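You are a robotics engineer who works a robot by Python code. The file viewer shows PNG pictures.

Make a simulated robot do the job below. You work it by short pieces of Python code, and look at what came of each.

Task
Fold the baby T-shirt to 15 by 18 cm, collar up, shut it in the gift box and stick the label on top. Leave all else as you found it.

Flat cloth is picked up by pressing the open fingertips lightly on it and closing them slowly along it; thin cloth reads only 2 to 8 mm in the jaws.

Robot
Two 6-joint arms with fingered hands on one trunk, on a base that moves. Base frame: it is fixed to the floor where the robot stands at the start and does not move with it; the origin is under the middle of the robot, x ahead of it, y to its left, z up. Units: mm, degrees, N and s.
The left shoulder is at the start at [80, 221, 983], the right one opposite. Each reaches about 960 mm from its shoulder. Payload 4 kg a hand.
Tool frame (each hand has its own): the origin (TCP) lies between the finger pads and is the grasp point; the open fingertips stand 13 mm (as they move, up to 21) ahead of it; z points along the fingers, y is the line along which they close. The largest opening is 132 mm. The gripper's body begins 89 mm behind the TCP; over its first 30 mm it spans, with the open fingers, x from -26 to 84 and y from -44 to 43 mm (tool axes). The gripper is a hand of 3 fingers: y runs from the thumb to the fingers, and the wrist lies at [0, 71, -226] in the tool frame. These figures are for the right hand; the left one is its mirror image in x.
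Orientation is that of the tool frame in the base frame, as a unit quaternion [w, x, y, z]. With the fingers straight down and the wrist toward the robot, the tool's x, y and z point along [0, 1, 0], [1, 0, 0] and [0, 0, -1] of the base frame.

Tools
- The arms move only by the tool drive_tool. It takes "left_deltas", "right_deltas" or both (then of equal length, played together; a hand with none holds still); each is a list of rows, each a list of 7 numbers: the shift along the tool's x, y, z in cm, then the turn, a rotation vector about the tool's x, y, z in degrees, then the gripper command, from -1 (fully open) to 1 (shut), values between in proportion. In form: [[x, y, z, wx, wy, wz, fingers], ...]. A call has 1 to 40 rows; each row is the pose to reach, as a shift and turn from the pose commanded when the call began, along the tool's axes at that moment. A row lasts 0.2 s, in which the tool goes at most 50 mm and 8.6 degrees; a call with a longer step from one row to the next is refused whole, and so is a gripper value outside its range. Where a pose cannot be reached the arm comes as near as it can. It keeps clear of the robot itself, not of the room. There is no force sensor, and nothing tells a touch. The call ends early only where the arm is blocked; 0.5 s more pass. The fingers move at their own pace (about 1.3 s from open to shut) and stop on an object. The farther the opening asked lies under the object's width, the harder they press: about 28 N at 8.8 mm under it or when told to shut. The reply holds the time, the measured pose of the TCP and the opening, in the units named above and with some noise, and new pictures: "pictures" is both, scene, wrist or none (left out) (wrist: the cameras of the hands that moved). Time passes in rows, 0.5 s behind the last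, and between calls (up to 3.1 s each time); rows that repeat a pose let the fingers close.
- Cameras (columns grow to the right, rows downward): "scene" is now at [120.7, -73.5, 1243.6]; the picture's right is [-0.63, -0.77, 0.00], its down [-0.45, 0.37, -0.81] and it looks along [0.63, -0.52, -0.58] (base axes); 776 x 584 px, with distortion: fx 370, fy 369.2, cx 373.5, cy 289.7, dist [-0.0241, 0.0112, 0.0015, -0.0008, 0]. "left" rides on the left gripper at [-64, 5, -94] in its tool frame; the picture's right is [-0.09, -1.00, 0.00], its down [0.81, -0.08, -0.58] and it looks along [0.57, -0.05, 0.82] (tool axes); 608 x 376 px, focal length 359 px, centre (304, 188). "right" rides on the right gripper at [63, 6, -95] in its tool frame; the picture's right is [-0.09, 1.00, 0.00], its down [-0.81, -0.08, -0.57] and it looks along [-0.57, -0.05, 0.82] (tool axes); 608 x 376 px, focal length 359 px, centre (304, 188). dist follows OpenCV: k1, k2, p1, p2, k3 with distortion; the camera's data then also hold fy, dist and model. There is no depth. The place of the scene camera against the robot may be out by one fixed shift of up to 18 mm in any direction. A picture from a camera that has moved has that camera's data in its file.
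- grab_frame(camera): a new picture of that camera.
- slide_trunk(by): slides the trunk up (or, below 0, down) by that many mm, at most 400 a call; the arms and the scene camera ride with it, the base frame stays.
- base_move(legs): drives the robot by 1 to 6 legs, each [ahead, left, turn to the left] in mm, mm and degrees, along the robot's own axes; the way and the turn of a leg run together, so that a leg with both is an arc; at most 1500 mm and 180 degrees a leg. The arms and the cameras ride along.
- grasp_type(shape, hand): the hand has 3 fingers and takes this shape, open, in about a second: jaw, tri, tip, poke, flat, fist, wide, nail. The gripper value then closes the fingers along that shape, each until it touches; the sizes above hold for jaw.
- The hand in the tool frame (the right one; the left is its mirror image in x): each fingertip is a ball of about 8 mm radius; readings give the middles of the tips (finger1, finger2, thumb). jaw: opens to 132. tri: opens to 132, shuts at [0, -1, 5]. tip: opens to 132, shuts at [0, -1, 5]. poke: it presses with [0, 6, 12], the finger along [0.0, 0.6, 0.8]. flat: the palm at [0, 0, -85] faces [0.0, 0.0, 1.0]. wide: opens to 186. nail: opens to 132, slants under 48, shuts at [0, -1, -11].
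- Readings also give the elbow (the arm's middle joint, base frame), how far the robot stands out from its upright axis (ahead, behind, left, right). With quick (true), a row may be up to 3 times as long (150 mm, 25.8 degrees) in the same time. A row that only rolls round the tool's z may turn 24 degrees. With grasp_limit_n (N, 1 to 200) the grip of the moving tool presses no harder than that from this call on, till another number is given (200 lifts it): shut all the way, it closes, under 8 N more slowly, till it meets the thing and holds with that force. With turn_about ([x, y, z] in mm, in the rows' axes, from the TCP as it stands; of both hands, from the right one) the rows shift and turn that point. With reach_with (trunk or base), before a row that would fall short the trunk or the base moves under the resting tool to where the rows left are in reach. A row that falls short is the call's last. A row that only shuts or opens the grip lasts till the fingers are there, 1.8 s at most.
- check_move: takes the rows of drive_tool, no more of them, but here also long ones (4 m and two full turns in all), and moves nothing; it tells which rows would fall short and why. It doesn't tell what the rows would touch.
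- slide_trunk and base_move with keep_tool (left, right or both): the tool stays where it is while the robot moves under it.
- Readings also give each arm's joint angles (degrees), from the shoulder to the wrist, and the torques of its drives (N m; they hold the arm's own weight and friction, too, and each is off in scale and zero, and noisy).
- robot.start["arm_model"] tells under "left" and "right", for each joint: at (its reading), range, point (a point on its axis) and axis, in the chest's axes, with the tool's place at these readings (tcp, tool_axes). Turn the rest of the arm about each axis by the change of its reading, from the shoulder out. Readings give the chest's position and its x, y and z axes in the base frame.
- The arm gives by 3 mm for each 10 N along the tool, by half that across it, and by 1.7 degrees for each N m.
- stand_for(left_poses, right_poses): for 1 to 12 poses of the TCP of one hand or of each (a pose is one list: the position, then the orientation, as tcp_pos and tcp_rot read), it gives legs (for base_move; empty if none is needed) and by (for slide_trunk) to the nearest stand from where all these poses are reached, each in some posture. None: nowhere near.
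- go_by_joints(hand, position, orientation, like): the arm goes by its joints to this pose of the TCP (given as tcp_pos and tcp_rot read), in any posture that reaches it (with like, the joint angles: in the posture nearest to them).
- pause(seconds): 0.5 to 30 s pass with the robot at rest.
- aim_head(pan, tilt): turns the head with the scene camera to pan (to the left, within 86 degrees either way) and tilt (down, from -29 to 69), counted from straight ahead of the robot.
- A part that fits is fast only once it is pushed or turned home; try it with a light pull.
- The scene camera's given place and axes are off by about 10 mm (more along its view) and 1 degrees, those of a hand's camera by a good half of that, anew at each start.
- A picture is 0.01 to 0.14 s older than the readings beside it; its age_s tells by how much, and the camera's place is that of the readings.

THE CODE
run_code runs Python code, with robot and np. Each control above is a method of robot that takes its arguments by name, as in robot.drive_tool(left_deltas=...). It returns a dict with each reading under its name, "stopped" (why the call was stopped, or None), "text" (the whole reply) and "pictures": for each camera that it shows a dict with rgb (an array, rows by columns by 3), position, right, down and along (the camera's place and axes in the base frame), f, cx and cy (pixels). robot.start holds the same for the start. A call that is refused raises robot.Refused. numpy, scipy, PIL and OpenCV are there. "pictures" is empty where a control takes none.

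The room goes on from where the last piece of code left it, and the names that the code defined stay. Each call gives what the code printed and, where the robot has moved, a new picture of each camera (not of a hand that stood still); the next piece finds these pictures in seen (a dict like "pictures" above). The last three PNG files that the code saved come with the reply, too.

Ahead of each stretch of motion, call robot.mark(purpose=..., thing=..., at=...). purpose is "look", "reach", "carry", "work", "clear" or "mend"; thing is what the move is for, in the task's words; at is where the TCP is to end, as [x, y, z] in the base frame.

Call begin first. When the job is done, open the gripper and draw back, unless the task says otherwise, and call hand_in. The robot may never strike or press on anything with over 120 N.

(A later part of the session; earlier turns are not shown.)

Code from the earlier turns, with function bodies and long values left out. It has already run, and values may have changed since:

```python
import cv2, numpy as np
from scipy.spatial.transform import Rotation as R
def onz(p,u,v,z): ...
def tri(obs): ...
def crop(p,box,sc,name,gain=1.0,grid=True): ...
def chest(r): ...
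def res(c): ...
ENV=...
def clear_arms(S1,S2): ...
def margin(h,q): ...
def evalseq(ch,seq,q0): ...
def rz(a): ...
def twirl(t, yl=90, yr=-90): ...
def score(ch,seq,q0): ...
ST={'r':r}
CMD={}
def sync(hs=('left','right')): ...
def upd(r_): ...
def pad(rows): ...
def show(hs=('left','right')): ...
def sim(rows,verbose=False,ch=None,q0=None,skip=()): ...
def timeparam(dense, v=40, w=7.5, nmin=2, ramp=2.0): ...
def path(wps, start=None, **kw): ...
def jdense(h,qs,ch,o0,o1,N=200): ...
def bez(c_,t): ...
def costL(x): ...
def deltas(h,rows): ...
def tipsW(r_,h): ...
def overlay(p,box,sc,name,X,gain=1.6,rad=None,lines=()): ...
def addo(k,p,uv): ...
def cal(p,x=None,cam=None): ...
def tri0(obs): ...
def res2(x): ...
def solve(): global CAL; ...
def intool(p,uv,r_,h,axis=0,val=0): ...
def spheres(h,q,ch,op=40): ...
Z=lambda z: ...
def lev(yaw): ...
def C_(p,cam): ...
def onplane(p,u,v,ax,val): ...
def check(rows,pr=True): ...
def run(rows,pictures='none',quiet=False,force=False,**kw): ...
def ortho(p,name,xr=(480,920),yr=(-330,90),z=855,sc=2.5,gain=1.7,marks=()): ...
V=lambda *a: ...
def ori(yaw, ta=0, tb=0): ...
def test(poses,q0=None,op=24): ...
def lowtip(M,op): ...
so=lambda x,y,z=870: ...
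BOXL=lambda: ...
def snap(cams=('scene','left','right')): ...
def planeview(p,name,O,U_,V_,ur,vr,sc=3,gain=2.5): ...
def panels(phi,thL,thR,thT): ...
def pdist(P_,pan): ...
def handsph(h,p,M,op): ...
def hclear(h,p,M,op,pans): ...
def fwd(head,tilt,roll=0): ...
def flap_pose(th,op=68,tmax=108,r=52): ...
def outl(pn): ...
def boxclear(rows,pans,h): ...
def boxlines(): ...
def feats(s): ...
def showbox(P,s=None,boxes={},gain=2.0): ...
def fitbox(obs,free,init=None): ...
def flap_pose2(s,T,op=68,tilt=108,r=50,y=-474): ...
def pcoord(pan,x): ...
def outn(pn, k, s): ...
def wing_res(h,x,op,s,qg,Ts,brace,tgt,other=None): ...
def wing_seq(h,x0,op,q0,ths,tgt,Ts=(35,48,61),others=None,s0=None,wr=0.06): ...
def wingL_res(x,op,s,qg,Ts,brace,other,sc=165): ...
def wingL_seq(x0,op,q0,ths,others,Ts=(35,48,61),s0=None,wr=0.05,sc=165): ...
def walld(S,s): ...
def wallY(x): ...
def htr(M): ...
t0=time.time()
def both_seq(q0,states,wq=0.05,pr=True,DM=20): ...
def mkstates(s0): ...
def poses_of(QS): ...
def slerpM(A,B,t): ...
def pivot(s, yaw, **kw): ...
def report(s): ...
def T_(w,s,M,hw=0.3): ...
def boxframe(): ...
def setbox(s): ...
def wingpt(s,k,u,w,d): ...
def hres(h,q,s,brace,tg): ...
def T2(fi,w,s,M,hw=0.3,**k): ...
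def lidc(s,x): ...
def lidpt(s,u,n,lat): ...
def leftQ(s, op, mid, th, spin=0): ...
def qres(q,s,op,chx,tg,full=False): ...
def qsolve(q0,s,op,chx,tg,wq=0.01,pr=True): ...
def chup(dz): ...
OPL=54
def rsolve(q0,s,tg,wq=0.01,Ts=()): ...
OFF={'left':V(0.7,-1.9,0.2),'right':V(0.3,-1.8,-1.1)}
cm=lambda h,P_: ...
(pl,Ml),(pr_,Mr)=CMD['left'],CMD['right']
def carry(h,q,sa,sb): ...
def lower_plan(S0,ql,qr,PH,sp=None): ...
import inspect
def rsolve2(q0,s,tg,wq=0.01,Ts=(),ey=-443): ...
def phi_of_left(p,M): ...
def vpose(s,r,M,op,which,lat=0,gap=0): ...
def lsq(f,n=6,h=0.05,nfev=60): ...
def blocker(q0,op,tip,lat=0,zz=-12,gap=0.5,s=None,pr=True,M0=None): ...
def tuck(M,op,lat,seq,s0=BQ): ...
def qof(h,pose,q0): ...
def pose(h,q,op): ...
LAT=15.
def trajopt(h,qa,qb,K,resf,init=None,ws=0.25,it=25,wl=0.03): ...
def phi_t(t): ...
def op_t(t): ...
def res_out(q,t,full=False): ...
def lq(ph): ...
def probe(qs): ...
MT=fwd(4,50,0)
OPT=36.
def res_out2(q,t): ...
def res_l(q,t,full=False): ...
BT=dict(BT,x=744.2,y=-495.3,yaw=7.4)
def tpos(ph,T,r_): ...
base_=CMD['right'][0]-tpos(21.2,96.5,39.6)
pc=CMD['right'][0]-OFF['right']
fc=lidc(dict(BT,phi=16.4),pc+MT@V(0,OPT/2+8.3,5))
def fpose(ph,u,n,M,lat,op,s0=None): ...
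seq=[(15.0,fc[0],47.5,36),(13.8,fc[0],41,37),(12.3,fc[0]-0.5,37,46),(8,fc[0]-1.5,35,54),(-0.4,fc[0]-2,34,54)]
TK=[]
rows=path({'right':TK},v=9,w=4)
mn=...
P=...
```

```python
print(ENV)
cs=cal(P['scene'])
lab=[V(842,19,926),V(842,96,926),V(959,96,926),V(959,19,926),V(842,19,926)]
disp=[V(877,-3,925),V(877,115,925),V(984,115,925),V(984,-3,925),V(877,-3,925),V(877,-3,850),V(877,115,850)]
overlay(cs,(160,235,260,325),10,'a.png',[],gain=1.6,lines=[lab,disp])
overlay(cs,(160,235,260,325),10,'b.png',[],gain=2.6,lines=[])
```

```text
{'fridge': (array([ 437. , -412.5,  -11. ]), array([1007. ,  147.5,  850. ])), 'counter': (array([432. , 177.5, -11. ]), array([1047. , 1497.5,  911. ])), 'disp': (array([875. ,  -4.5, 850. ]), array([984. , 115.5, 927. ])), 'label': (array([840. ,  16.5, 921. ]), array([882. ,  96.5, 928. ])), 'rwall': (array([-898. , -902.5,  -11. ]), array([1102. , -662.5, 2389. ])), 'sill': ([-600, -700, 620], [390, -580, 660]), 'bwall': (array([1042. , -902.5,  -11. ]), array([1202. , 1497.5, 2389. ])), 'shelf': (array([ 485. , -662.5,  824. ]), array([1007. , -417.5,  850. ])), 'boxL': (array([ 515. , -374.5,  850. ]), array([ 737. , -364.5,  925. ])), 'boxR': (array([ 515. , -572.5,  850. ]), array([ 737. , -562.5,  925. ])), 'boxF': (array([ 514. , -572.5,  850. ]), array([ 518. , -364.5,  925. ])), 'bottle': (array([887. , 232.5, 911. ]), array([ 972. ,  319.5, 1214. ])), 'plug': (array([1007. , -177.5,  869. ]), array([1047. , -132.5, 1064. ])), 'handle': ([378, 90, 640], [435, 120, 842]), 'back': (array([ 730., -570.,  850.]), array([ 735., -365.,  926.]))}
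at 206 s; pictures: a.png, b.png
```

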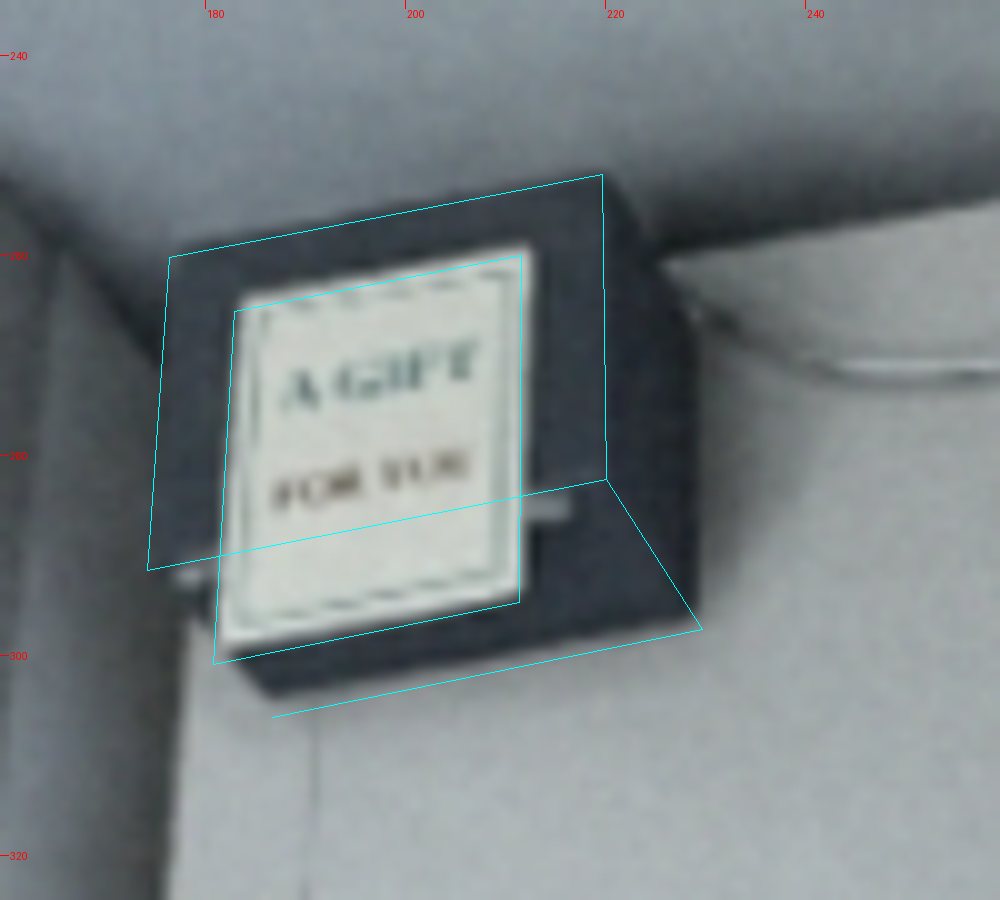

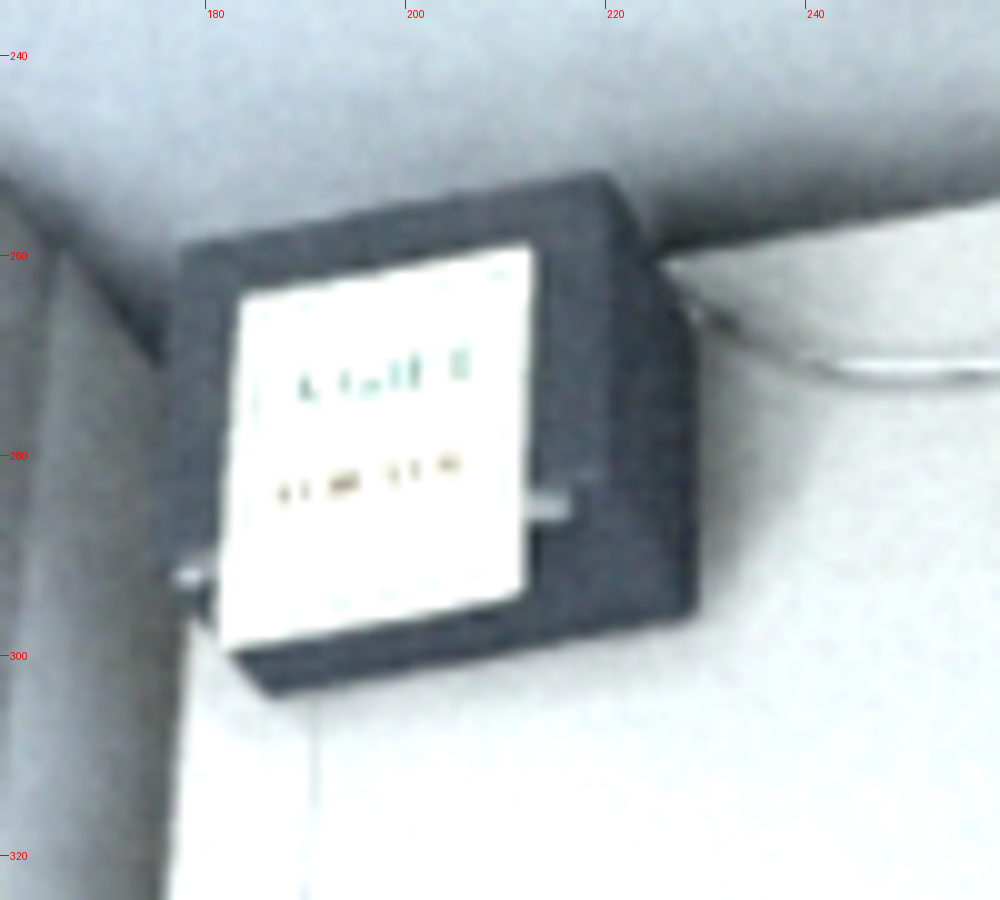

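```python
ch=chest(ST['r'])
for k in('back','boxL','boxR','boxF'): ENV.pop(k)
p0,M0_=CMD['left']; ML=fwd(-1,78,0)
pre=V(785,55,941)
wp=[(p0+V(4,18,34),M0_,OPL),(V(745,-340,1015),fwd(-75,50,12),52),(V(735,-150,1020),fwd(-42,62,5),48),(V(742,15,972),fwd(-8,75,0),42),(pre,ML,40)]
rowsL=path({'left':wp},v=45,w=7.5)
q=sim(rowsL,verbose=True); print(check(rowsL))
for p,M,o in rowsL['left'][:6]:
    S,N=handsph('left',np.array(p)-OFF['left'],M,o); s=dict(BT,phi=0,T=90); print(round(walld(S,s).min(),1),round((pdist(S[:,:3],setbox(s)['lid'])-S[:,3]).min(),1))
```

```text
0 left [ 739.5 -469.1  951. ] [-30.6  41.   41.4  -1.2 -70.8 -69.9] (148, 'cam-fridge')
1 left [ 742.3 -451.1  976.5] [-29.   37.7  51.6  -0.7 -77.6 -70.9] (173, 'cam-fridge')
2 left [ 743.8 -416.4  996.2] [-25.9  32.   64.    1.1 -83.9 -67.3] (190, 'hand-fridge')
3 left [ 744.7 -374.8 1009.6] [-22.   27.3  73.3   2.9 -88.3 -65.2] (200, 'hand-fridge')
4 left [ 745.  -333.9 1015.3] [-18.1  23.2  80.    4.6 -90.5 -62.8] (203, 'hand-fridge')
5 left [ 743.7 -301.  1016.9] [-14.9  19.   85.7   6.  -90.6 -58.6] (200, 'hand-fridge')
6 left [ 741.3 -265.3 1018.2] [-11.4  14.9  90.8   7.5 -90.3 -54.8] (197, 'hand-fridge')
7 left [ 738.6 -228.3 1019.1] [ -7.6  11.2  95.    9.  -89.7 -51.3] (194, 'hand-fridge')
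8 left [ 736.2 -191.3 1019.7] [ -3.6   7.9  98.4  10.5 -88.7 -47.9] (190, 'hand-fridge')
9 left [ 735.  -155.9 1020. ] [  0.2   5.3 100.7  12.  -87.4 -44.5] (187, 'hand-fridge')
10 left [ 735.2 -121.6 1017.8] [  3.7   2.7 102.3  12.8 -84.  -41.5] (172, 'finger-label')
11 left [ 735.9  -85.5 1010.5] [  7.3   0.3 102.3  13.6 -79.3 -38.9] (147, 'finger-label')
12 left [737.1 -50.3 999.8] [ 10.7  -1.4 101.1  14.5 -73.9 -36.3] (123, 'finger-label')
13 left [738.8 -18.5 987.8] [ 13.3  -2.6  99.1  15.  -68.2 -33. ] (106, 'finger-label')
14 left [740.9   6.8 976.3] [ 14.7  -3.4  96.7  14.9 -62.4 -28.4] (96, 'finger-label')
15 left [752.   34.7 960.3] [ 16.2  -2.   91.4  14.7 -55.9 -25.4] (82, 'finger-label')
16 left [775.8  51.7 946. ] [ 16.2   1.7  84.   13.9 -50.3 -23.1] (57, 'finger-label')
17 left [785.  55. 941.] [ 15.8   3.1  81.3  13.3 -48.2 -21.8] (49, 'finger-label')
n 18 {'err': (np.float64(0.0), 17, 'left'), 'arms': ((135, 'cam-finger'), 0), 'left': ((49, 'finger-label'), 17), 'left_m': (24.4, 5)} {'left': [16.0, 3.0, 81.0, 13.0, -48.0, -22.0]}
True
-0.4 1.8
18.2 18.7
36.8 37.4
61.1 66.9
92.2 100.0
118.7 126.7
at 206 s; pictures: scene
```

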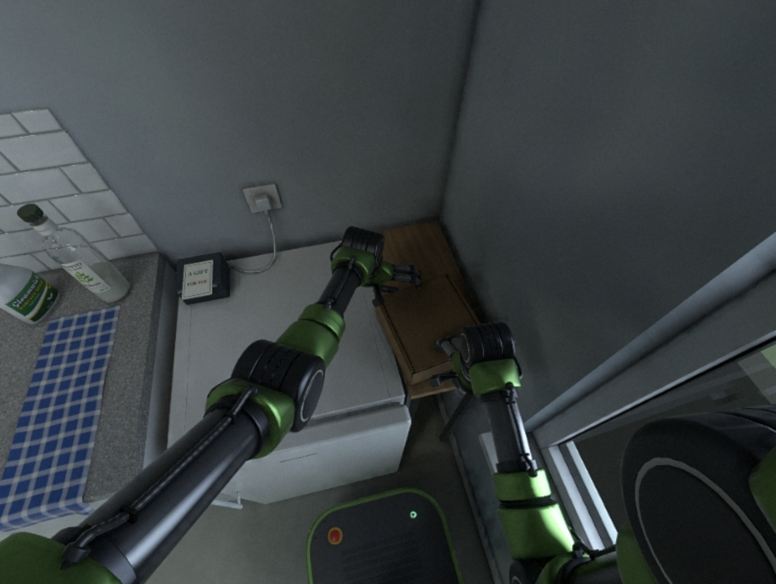

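```python
wp[0]=(p0+V(9,16,32),M0_,OPL)
rowsL=path({'left':wp},v=45,w=7.5)
robot.mark(purpose='reach',thing='label',at=[float(x) for x in pre])
r=run(rowsL)
P,g=snap()
cl=cal(P['left'])
overlay(cl,(0,0,608,376),1.8,'l.png',[],gain=1.3,lines=[lab,disp])
overlay(cal(P['scene']),(360,260,510,400),7,'s.png',[],gain=2.0,lines=[])
```

```text
left [785.1  56.6 940.3] off [ 0.1  1.6 -0.7] ang 0.3 w 40.0 q [ 16.    3.2  81.3  13.6 -48.5 -22. ] tq [0.0, 10.75, 7.7, 0.11, 0.71, 0.05]
t 210.9 chest [116.0, -263.3, 1500.9] stopped None
at 211 s; pictures: scene, left, l.png, s.png
```

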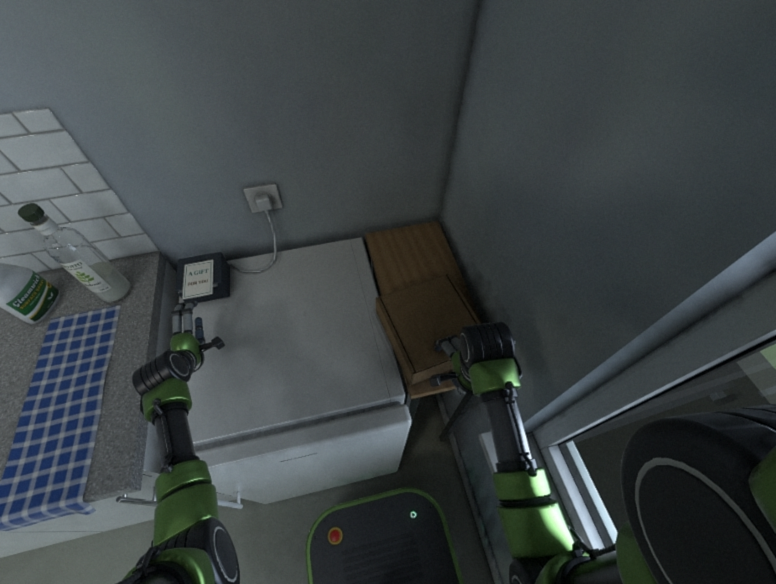

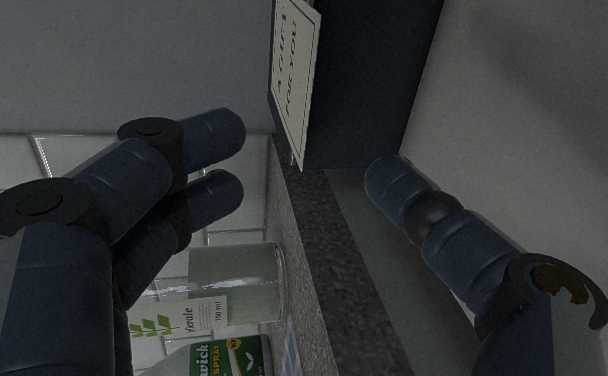

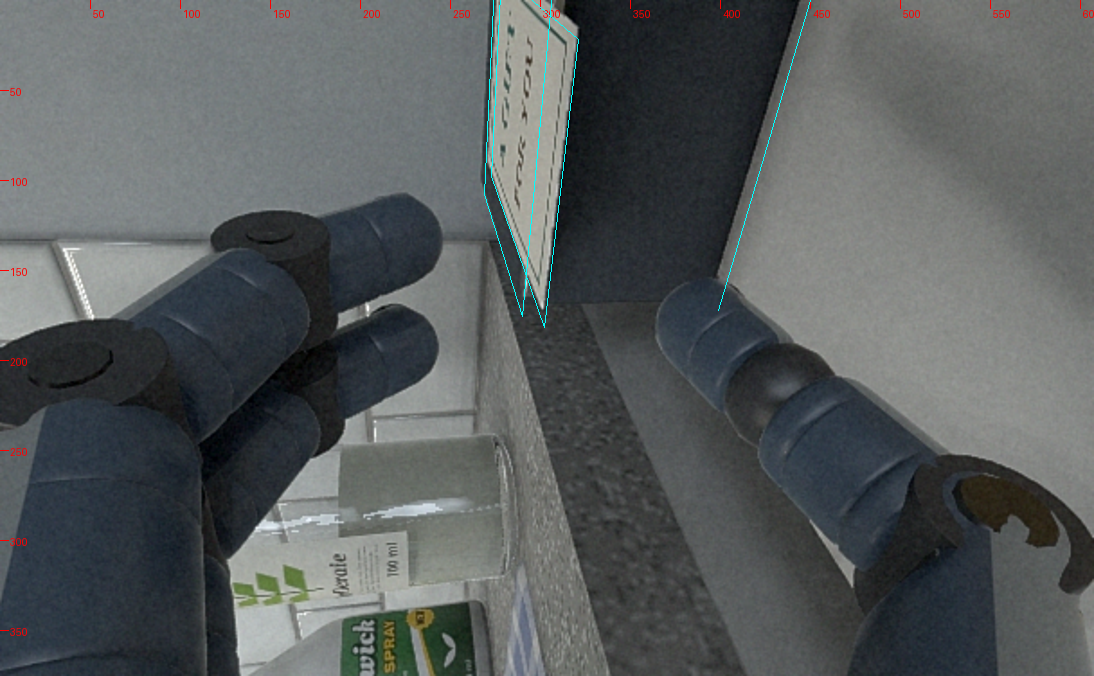

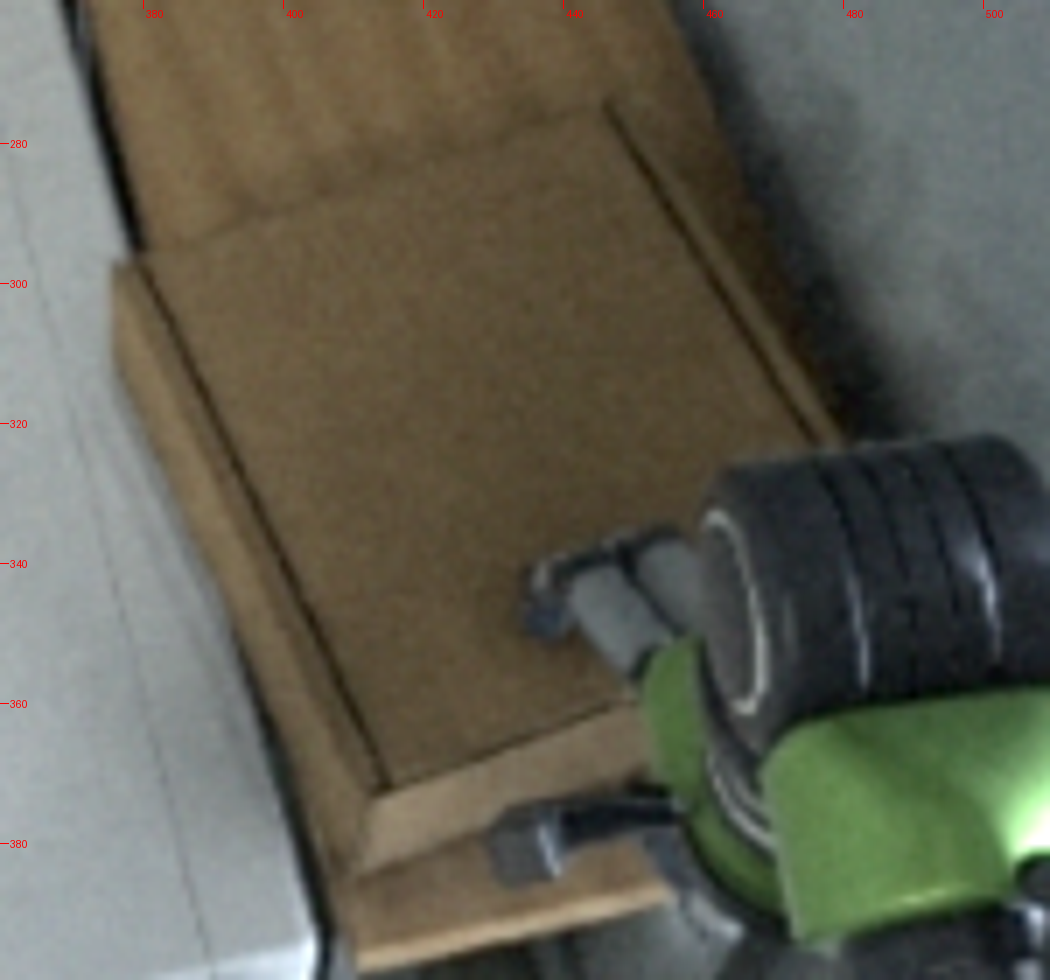

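```python
def tq(h,n=6):
    A=[];Pp=[]
    for _ in range(n):
        g=robot.grab_frame(camera=h); A.append(g[h+'_joint torques']); Pp.append(g[h+'_tcp_pos'])
    return np.mean(A,0),np.mean(Pp,0),g
t0,p0_,g0=tq('right'); print(t0.round(2),(p0_-CMD['right'][0]).round(2),g0['right_grip_width'])
pr_,Mr_=CMD['right']
robot.mark(purpose='work',thing='gift box lid',at=[float(x) for x in pr_+V(0,0,-3)])
r=run({'right':[(pr_+V(0,0,-1.5),Mr_,54),(pr_+V(0,0,-3),Mr_,54)]})
t1,p1_,g1=tq('right'); print(t1.round(2),(p1_-CMD['right'][0]).round(2),g1['right_grip_width'])
crop(g0['pictures']['right'],(200,0,500,376),2.5,'a.png',1.3); crop(g1['pictures']['right'],(200,0,500,376),2.5,'b.png',1.3)
```

```text
Traceback (most recent call last):
  File "code168", line 6, in <module>
    t0,p0_,g0=tq('right'); print(t0.round(2),(p0_-CMD['right'][0]).round(2),g0['right_grip_width'])
              ~~^^^^^^^^^
  File "code168", line 4, in tq
    g=robot.grab_frame(camera=h); A.append(g[h+'_joint torques']); Pp.append(g[h+'_tcp_pos'])
                                           ~^^^^^^^^^^^^^^^^^^^^
KeyError: 'right_joint torques'
at 211 s; pictures: none, as the robot has not moved
```

```python
r0=ST['r']; print(r0['right_joint torques'],np.array(r0['right_tcp_pos'])-CMD['right'][0],r0['right_grip_width'])
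g0=robot.grab_frame(camera='right')
pr_,Mr_=CMD['right']
robot.mark(purpose='work',thing='gift box lid',at=[float(x) for x in pr_+V(0,0,-3)])
r=run({'right':[(pr_+V(0,0,-1.5),Mr_,54),(pr_+V(0,0,-3),Mr_,54)]})
g1=robot.grab_frame(camera='right')
crop(g0['pictures']['right'],(200,0,500,376),2.5,'a.png',1.3); crop(g1['pictures']['right'],(200,0,500,376),2.5,'b.png',1.3)
```

```text
[-0.19, 3.65, -0.03, 7.98, -0.22, 0.08, 0.05] [0.3 1.9 1.1] 53.4
right [ 526.9 -510.   916.4] off [-0.1  1.7  1.9] ang 0.4 w 53.9 q [   6.2  -17.4  115.6   -1.4 -103.6  -13.7] tq [-1.25, 2.94, 6.73, -0.1, 0.06, 0.05]
t 211.7 chest [115.6, -263.3, 1500.9] stopped None
at 212 s; pictures: scene, a.png, b.png
```

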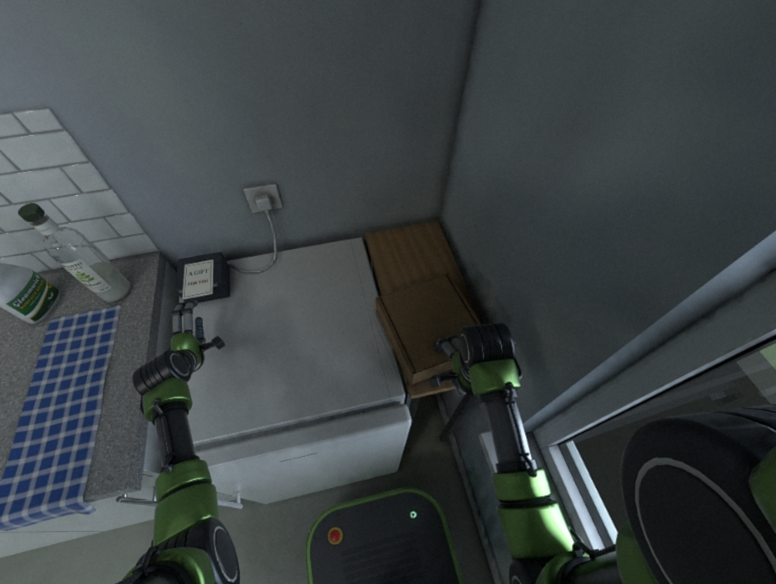

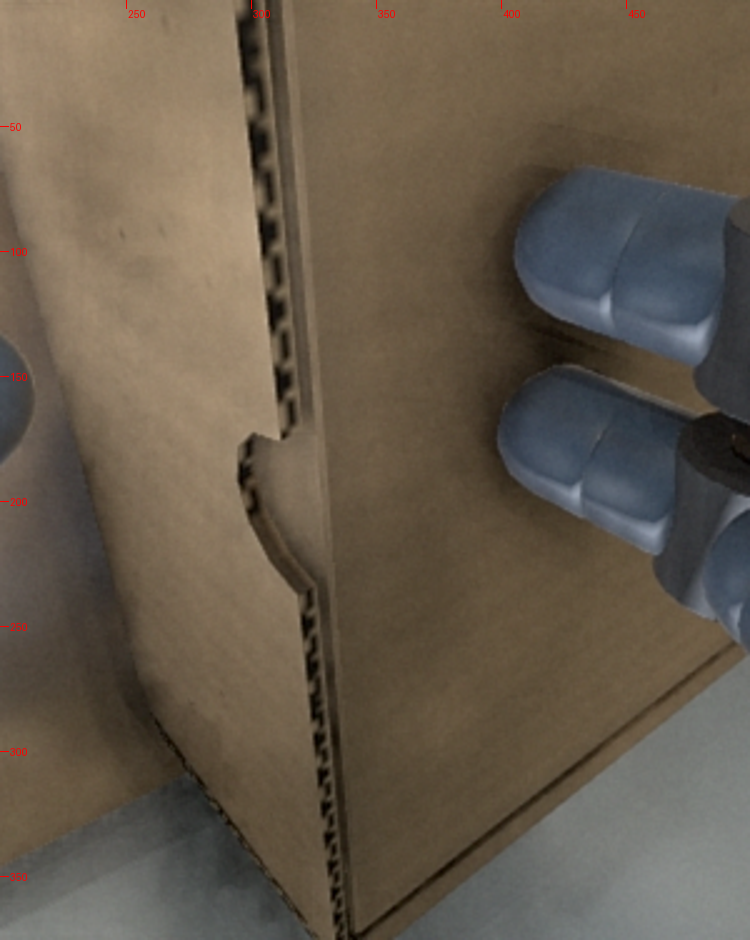

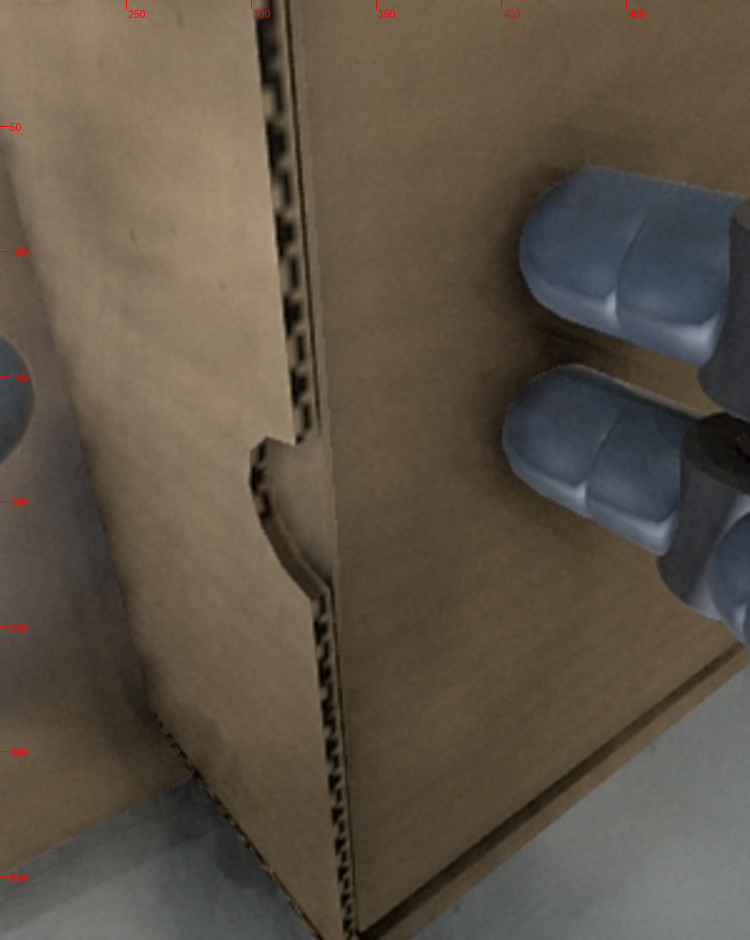

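```python
pr_,Mr_=CMD['right']
pd=pr_+V(-7,32,-0.3)
rows=path({'right':[(pd,Mr_,54)]},v=9,w=5)
up=[(pd+V(2,-2,22),Mr_,54),(V(560,-530,985),fwd(5,42,0),0)]
rows2=path({'right':up},start={'right':(pd,Mr_,54)},v=20,w=5)
q=sim(rows); sim(rows2,q0=q); print(check({'right':rows['right']+rows2['right']}))
for p,M,o in rows2['right']:
    S,N=handsph('right',np.array(p)-OFF['right']-V(-7,32,0),M,o); s=dict(BT,phi=0,T=90); print(np.round(p),round(o),round(walld(S,s).min(),1),round((pdist(S[:,:3],setbox(s)['lid'])-S[:,3]).min(),1))
robot.mark(purpose='mend',thing='gift box, back to its place',at=[float(x) for x in pd])
r=run(rows)
P,g=snap(('scene','right'))
showbox(P,dict(BT,T=90,phi=0,x=BT['x']-7,y=BT['y']+32),boxes={'scene':((350,260,510,400),7)})
```

```text
n 6 {'err': (np.float64(0.0), 5, 'right'), 'arms': ((318, 'upper-upper'), 0), 'right': ((89, 'fore-rwall'), 0), 'right_m': (11.3, 0)} {'right': [-0.0, -18.0, 116.0, -1.0, -104.0, -7.0]}
n 8 {'err': (np.float64(0.0), 7, 'right'), 'arms': ((318, 'upper-upper'), 0), 'right': ((68, 'fore-rwall'), 7), 'right_m': (8.3, 2)} {'right': [11.0, -15.0, 123.0, 1.0, -106.0, -16.0]}
True
[ 520. -480.  918.] 54 18.4 0.2
[ 521. -481.  931.] 54 17.4 12.9
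[ 526. -486.  947.] 42 8.1 9.6
[ 533. -496.  958.] 28 8.0 7.8
[ 542. -507.  968.] 18 20.7 19.2
[ 551. -518.  977.] 9 31.9 30.8
[ 558. -527.  983.] 2 39.2 38.3
[ 560. -530.  985.] 0 41.6 40.6
right [ 520.  -478.3  915.6] off [0.  1.4 1.4] ang 0.1 w 53.0 q [  -0.4  -18.6  116.5   -0.7 -103.8   -7.3] tq [-1.03, 2.75, 6.77, 0.08, -0.18, -0.06]
t 213.3 chest [115.8, -263.4, 1500.9] stopped None
at 213 s; pictures: scene, right, s.png, r.png
```

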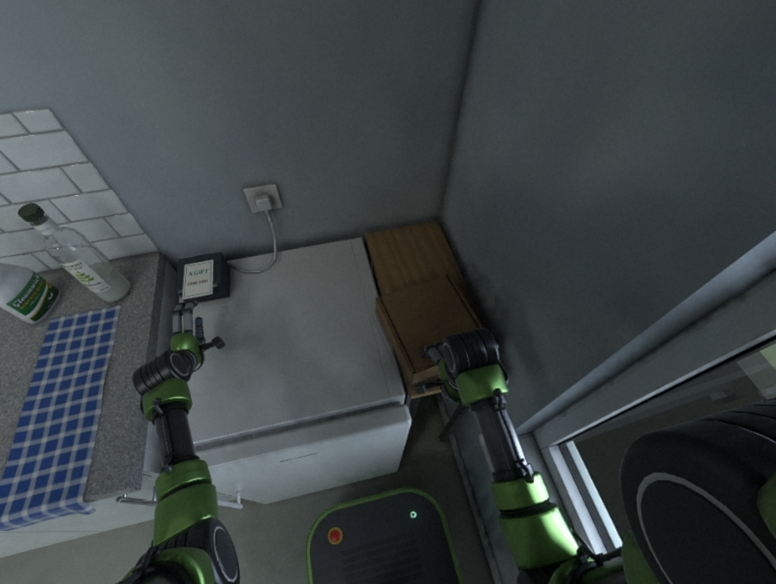

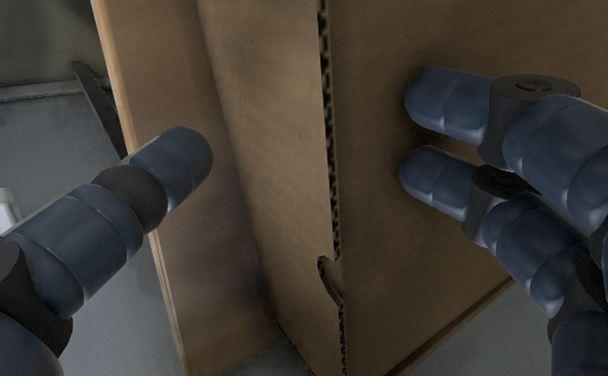

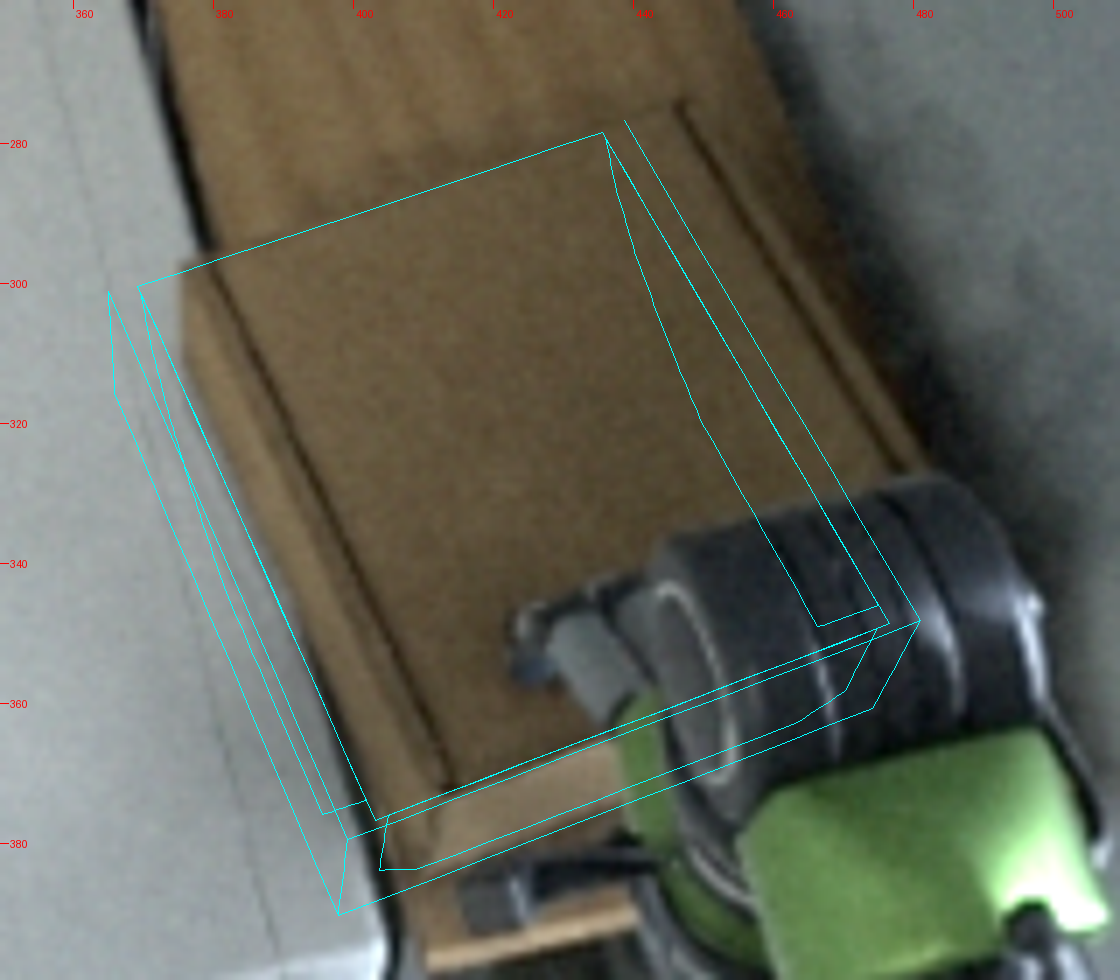

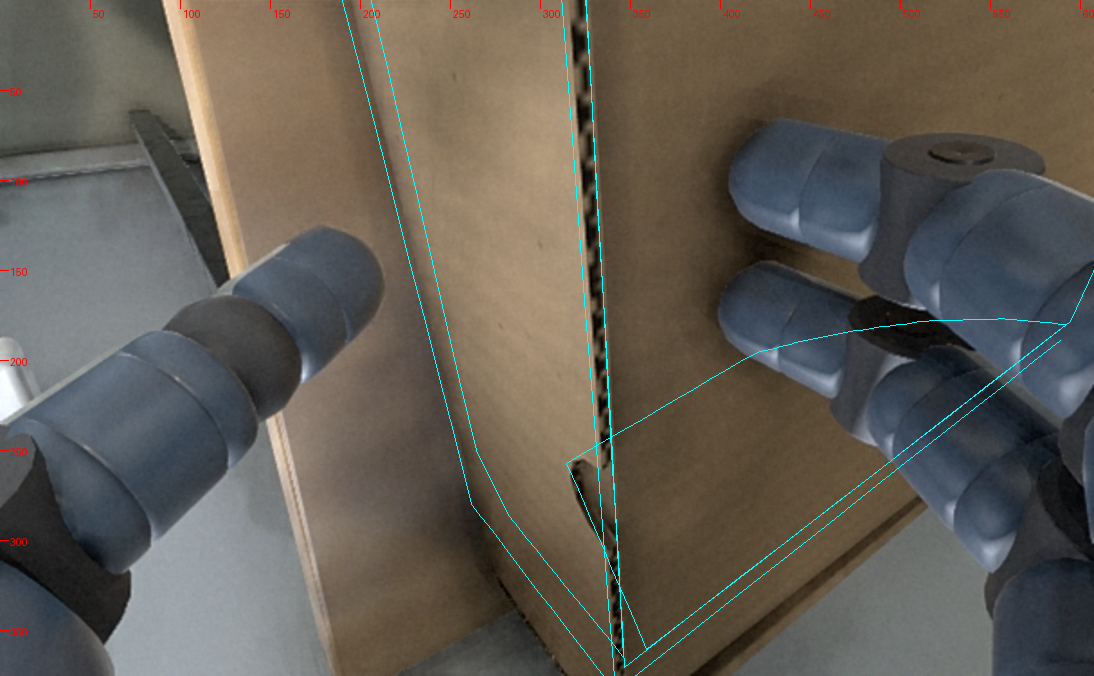

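```python
pd,Mr_=CMD['right']
up=[(pd+V(2,-2,26),Mr_,54),(V(565,-545,990),fwd(5,42,0),0)]
rows2=path({'right':up},v=24,w=5)
sim(rows2)
robot.mark(purpose='clear',thing='gift box lid',at=[float(x) for x in up[-1][0]])
r=run(rows2)
P,g=snap()
showbox(P,dict(BT,T=90,phi=0),boxes={'scene':((350,260,510,400),7)})
crop(P['left'],(240,0,400,190),6,'l.png',1.5)
```

```text
n 7 {'err': (np.float64(0.0), 6, 'right'), 'arms': ((318, 'upper-upper'), 0), 'right': ((53, 'fore-rwall'), 6), 'right_m': (7.4, 1)} {'right': [13.0, -14.0, 123.0, 1.0, -107.0, -19.0]}
right [ 565.3 -543.5  991.1] off [0.3 1.5 1.1] ang 0.4 w 0.0 q [  12.7  -13.7  123.4    0.3 -107.8  -18.4] tq [-0.98, 5.71, 7.92, -0.23, 0.3, 0.07]
t 215.3 chest [116.0, -263.4, 1500.9] stopped None
at 215 s; pictures: scene, right, s.png, r.png, l.png
```

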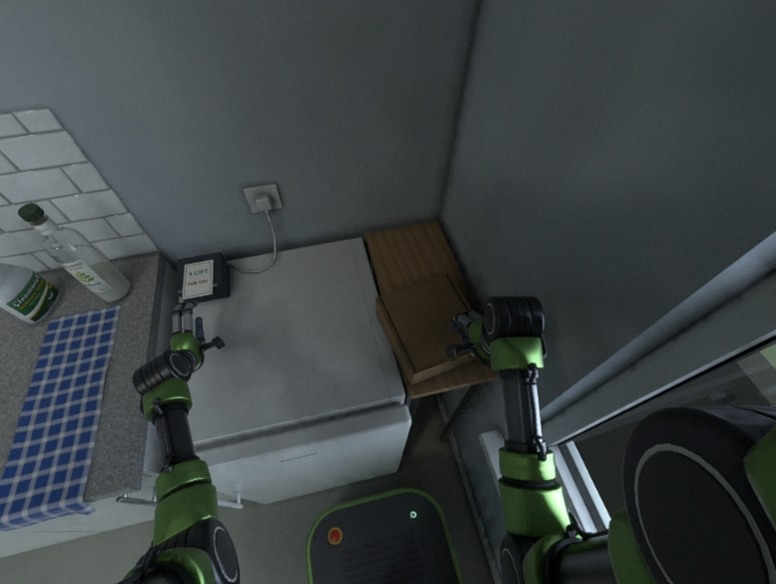

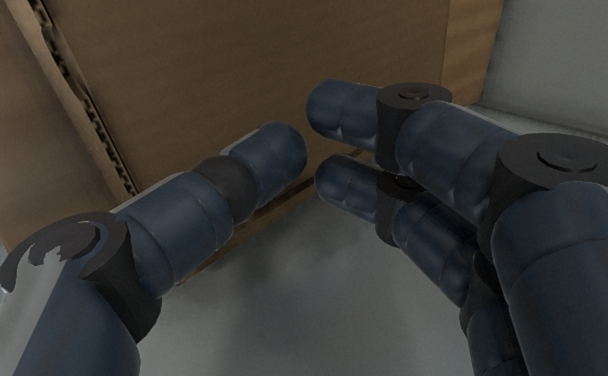

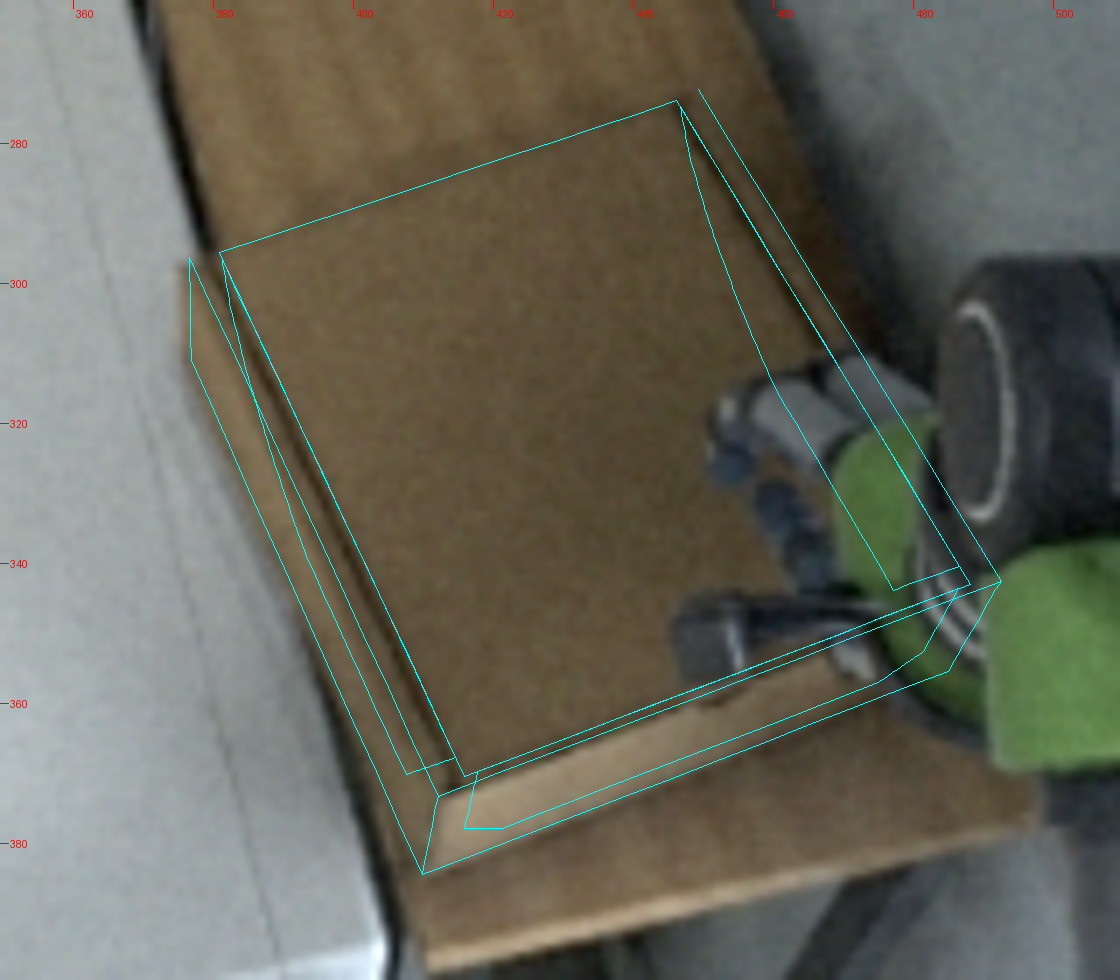

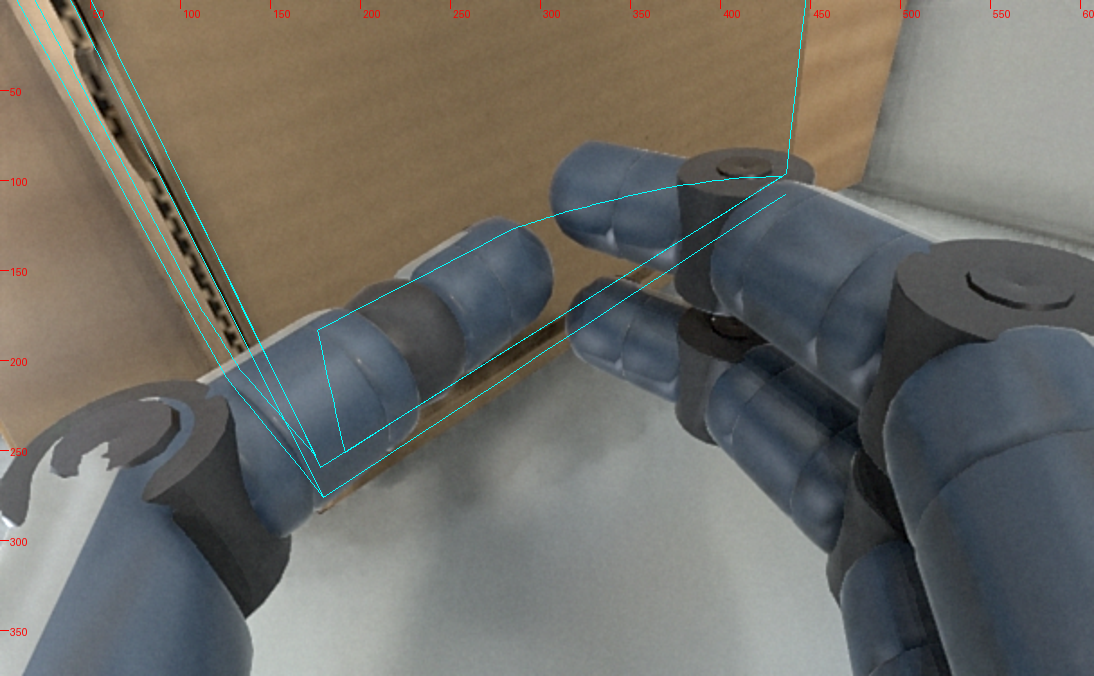

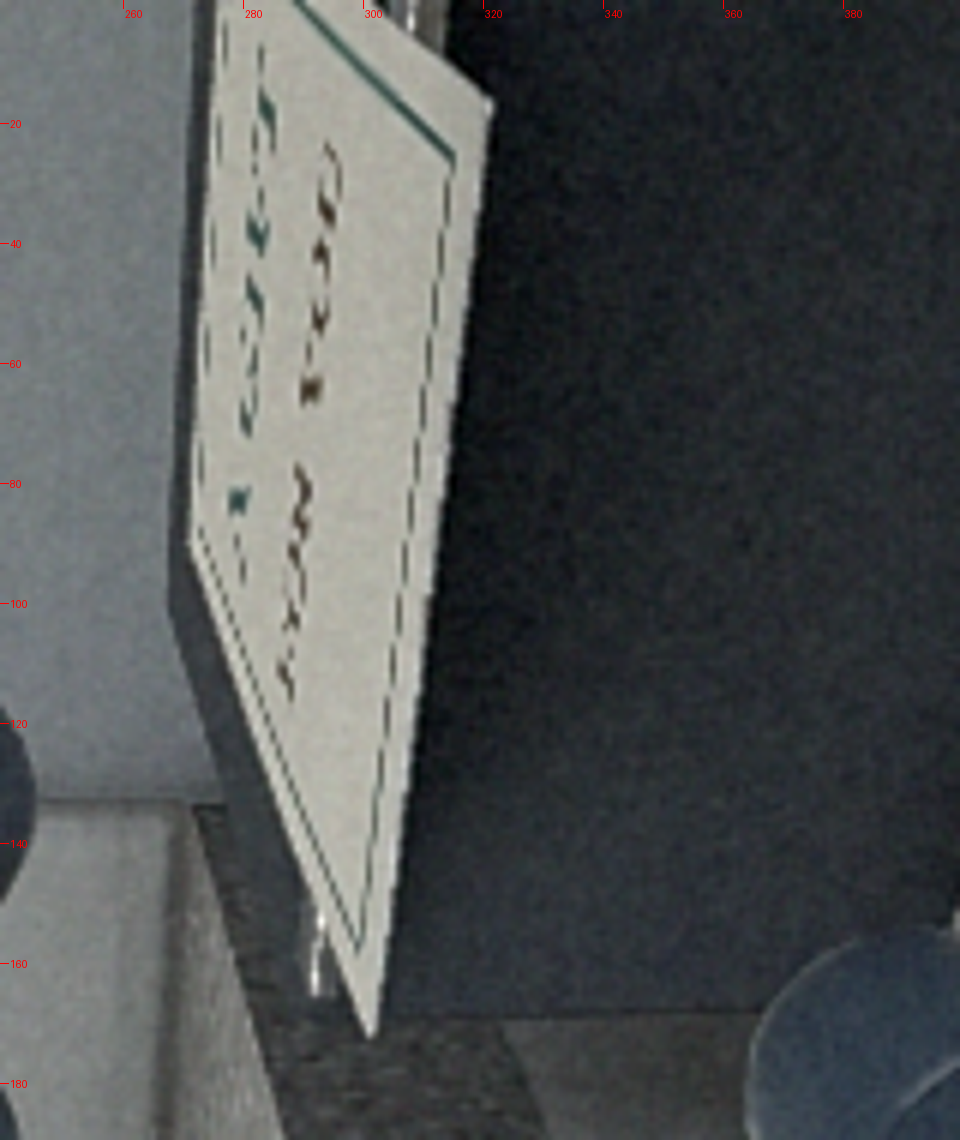

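```python
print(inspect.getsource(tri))
cl=cal(P['left']); cs=cal(P['scene'])
overlay(cs,(165,245,235,315),13,'a.png',[],gain=1.3,lines=[])
for nm,a,b in(('FR',(321.5,16),(211.6,293.9)),('FL',(301.5,172.5),(181.2,299.6)),('BL',(271,89.5),(183.5,264.0)),('barL',(292,165.5),(177,292))):
    print(nm,tri([(cl,a),(cs,b)]))
```

```text
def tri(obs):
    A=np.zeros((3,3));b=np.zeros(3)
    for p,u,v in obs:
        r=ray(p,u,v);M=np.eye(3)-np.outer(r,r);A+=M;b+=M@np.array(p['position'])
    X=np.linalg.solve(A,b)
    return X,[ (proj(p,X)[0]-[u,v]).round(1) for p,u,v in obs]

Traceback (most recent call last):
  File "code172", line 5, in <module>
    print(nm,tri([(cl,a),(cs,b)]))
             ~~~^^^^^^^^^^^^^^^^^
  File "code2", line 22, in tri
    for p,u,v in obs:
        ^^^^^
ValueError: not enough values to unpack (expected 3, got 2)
at 215 s; pictures: a.png
```

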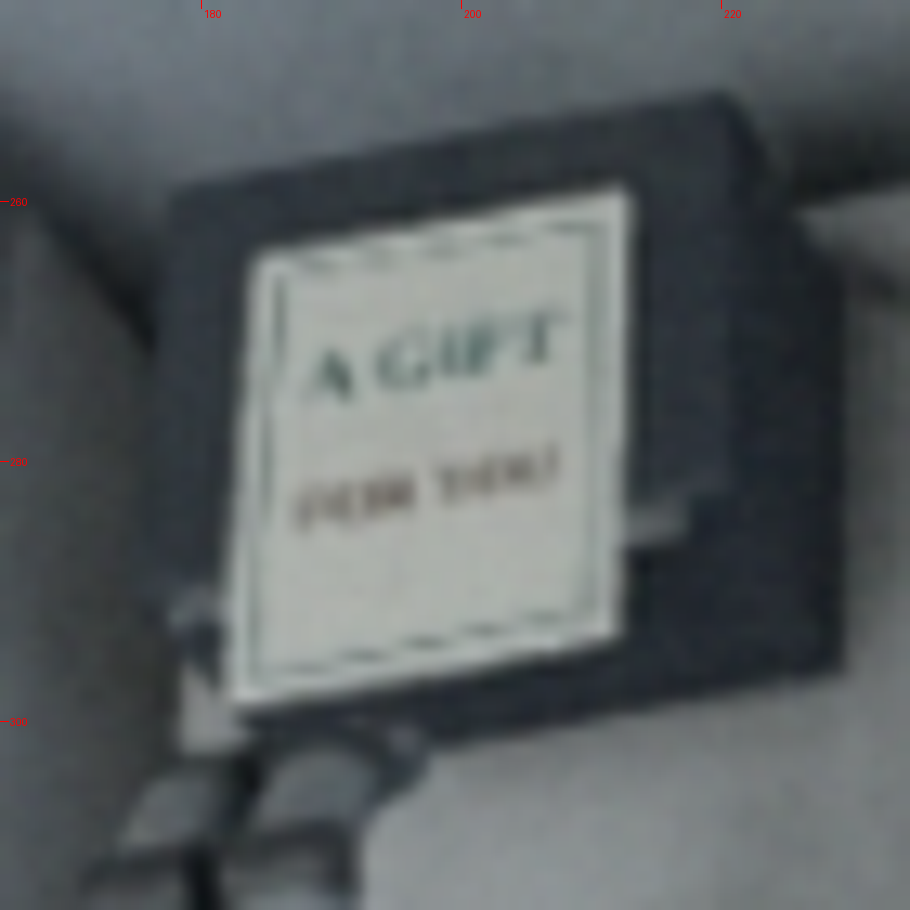

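```python
px=lambda X,Y:(165+X/13-.5,245+Y/13-.5)
LC={}
for nm,a,b in(('FR',(321.5,16),px(620,633)),('FL',(301.5,172.5),px(223,712)),('BL',(271,89.5),px(252,250)),('barL',(292,165.5),px(168,612))):
    X,e=tri([(cl,*a),(cs,*b)]); LC[nm]=X; print(nm,X.round(1),e)
print('BR',onz(cs,*px(630,182),LC['BL'][2]).round(1),'barR',onz(cs,*px(688,522),LC['barL'][2]).round(1))
print(np.linalg.norm(LC['FR']-LC['FL']),np.linalg.norm(LC['BL']-LC['FL']))
print(tipsW(ST['r'],'left'))
```

```text
FR [846.6  18.1 925. ] [array([-0.5,  1.2]), array([ 0.2, -0. ])]
FL [847.1  94.9 925.4] [array([0.1, 1.6]), array([ 0.3, -0.2])]
BL [964.3  93.1 926.8] [array([-0.3,  1.8]), array([ 0.5, -0.2])]
barL [875.2 107.5 924.5] [array([0. , 1.1]), array([ 0.2, -0.2])]
BR [962.7  16.1 926.8] barR [871.3   5.3 924.5]
76.8612578010999 117.16301899045881
[[795.8  44.2 966.5]
 [795.9  68.4 966.5]
 [783.8  56.8 910.9]]
at 215 s; pictures: none, as the robot has not moved
```

```python
r=ST['r']; Mr=R.from_quat(np.roll(r['right_tcp_rot'],-1)).as_matrix(); print(r['right_fingertips'], ((np.array(tipsW(r,'right'))-r['right_tcp_pos'])@Mr).round(1))
ch=chest(r)
ML=fwd(-0.9,85,0); tipc=V(859,56.3,925.3)
pg=tipc-ML@V(0,-0.5,5); offL=V(-0.1,-1.6,0.7)
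print(pg)
wp=[(pg+V(-30,0,2.5)+offL,ML,30),(pg+offL,ML,26)]
rows=path({'left':wp},v=22,w=5)
ENV['label']=(V(9000,0,0),V(9001,1,1))
q=sim(rows,verbose=True); print(check(rows))
for p,M,o in rows['left']:
    S,N=handsph('left',np.array(p)-offL,M,o); print(round((S[:,2]-S[:,3]).min()-850,1),end=' ')
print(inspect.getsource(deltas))
```

```text
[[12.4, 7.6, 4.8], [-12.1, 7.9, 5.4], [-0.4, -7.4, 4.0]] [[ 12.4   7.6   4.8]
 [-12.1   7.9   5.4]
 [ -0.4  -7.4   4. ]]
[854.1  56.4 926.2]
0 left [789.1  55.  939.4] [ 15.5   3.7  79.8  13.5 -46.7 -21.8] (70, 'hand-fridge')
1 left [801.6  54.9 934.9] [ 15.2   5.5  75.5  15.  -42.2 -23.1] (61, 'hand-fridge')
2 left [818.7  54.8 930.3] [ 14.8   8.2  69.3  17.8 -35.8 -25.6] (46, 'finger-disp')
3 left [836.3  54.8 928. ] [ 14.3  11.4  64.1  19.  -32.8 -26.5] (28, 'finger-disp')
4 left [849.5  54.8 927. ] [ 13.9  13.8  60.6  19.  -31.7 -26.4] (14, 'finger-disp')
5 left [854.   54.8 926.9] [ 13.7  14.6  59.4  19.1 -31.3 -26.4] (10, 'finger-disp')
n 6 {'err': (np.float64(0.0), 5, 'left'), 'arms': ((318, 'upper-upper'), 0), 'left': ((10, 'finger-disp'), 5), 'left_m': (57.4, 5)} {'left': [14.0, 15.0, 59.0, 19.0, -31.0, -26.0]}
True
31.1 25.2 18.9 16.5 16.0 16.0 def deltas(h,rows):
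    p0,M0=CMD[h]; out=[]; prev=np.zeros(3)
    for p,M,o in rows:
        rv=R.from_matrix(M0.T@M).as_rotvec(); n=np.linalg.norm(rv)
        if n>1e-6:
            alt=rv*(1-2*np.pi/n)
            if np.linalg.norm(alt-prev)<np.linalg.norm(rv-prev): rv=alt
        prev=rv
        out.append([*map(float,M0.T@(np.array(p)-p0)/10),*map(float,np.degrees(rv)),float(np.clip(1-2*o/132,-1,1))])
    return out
at 215 s; pictures: scene
```

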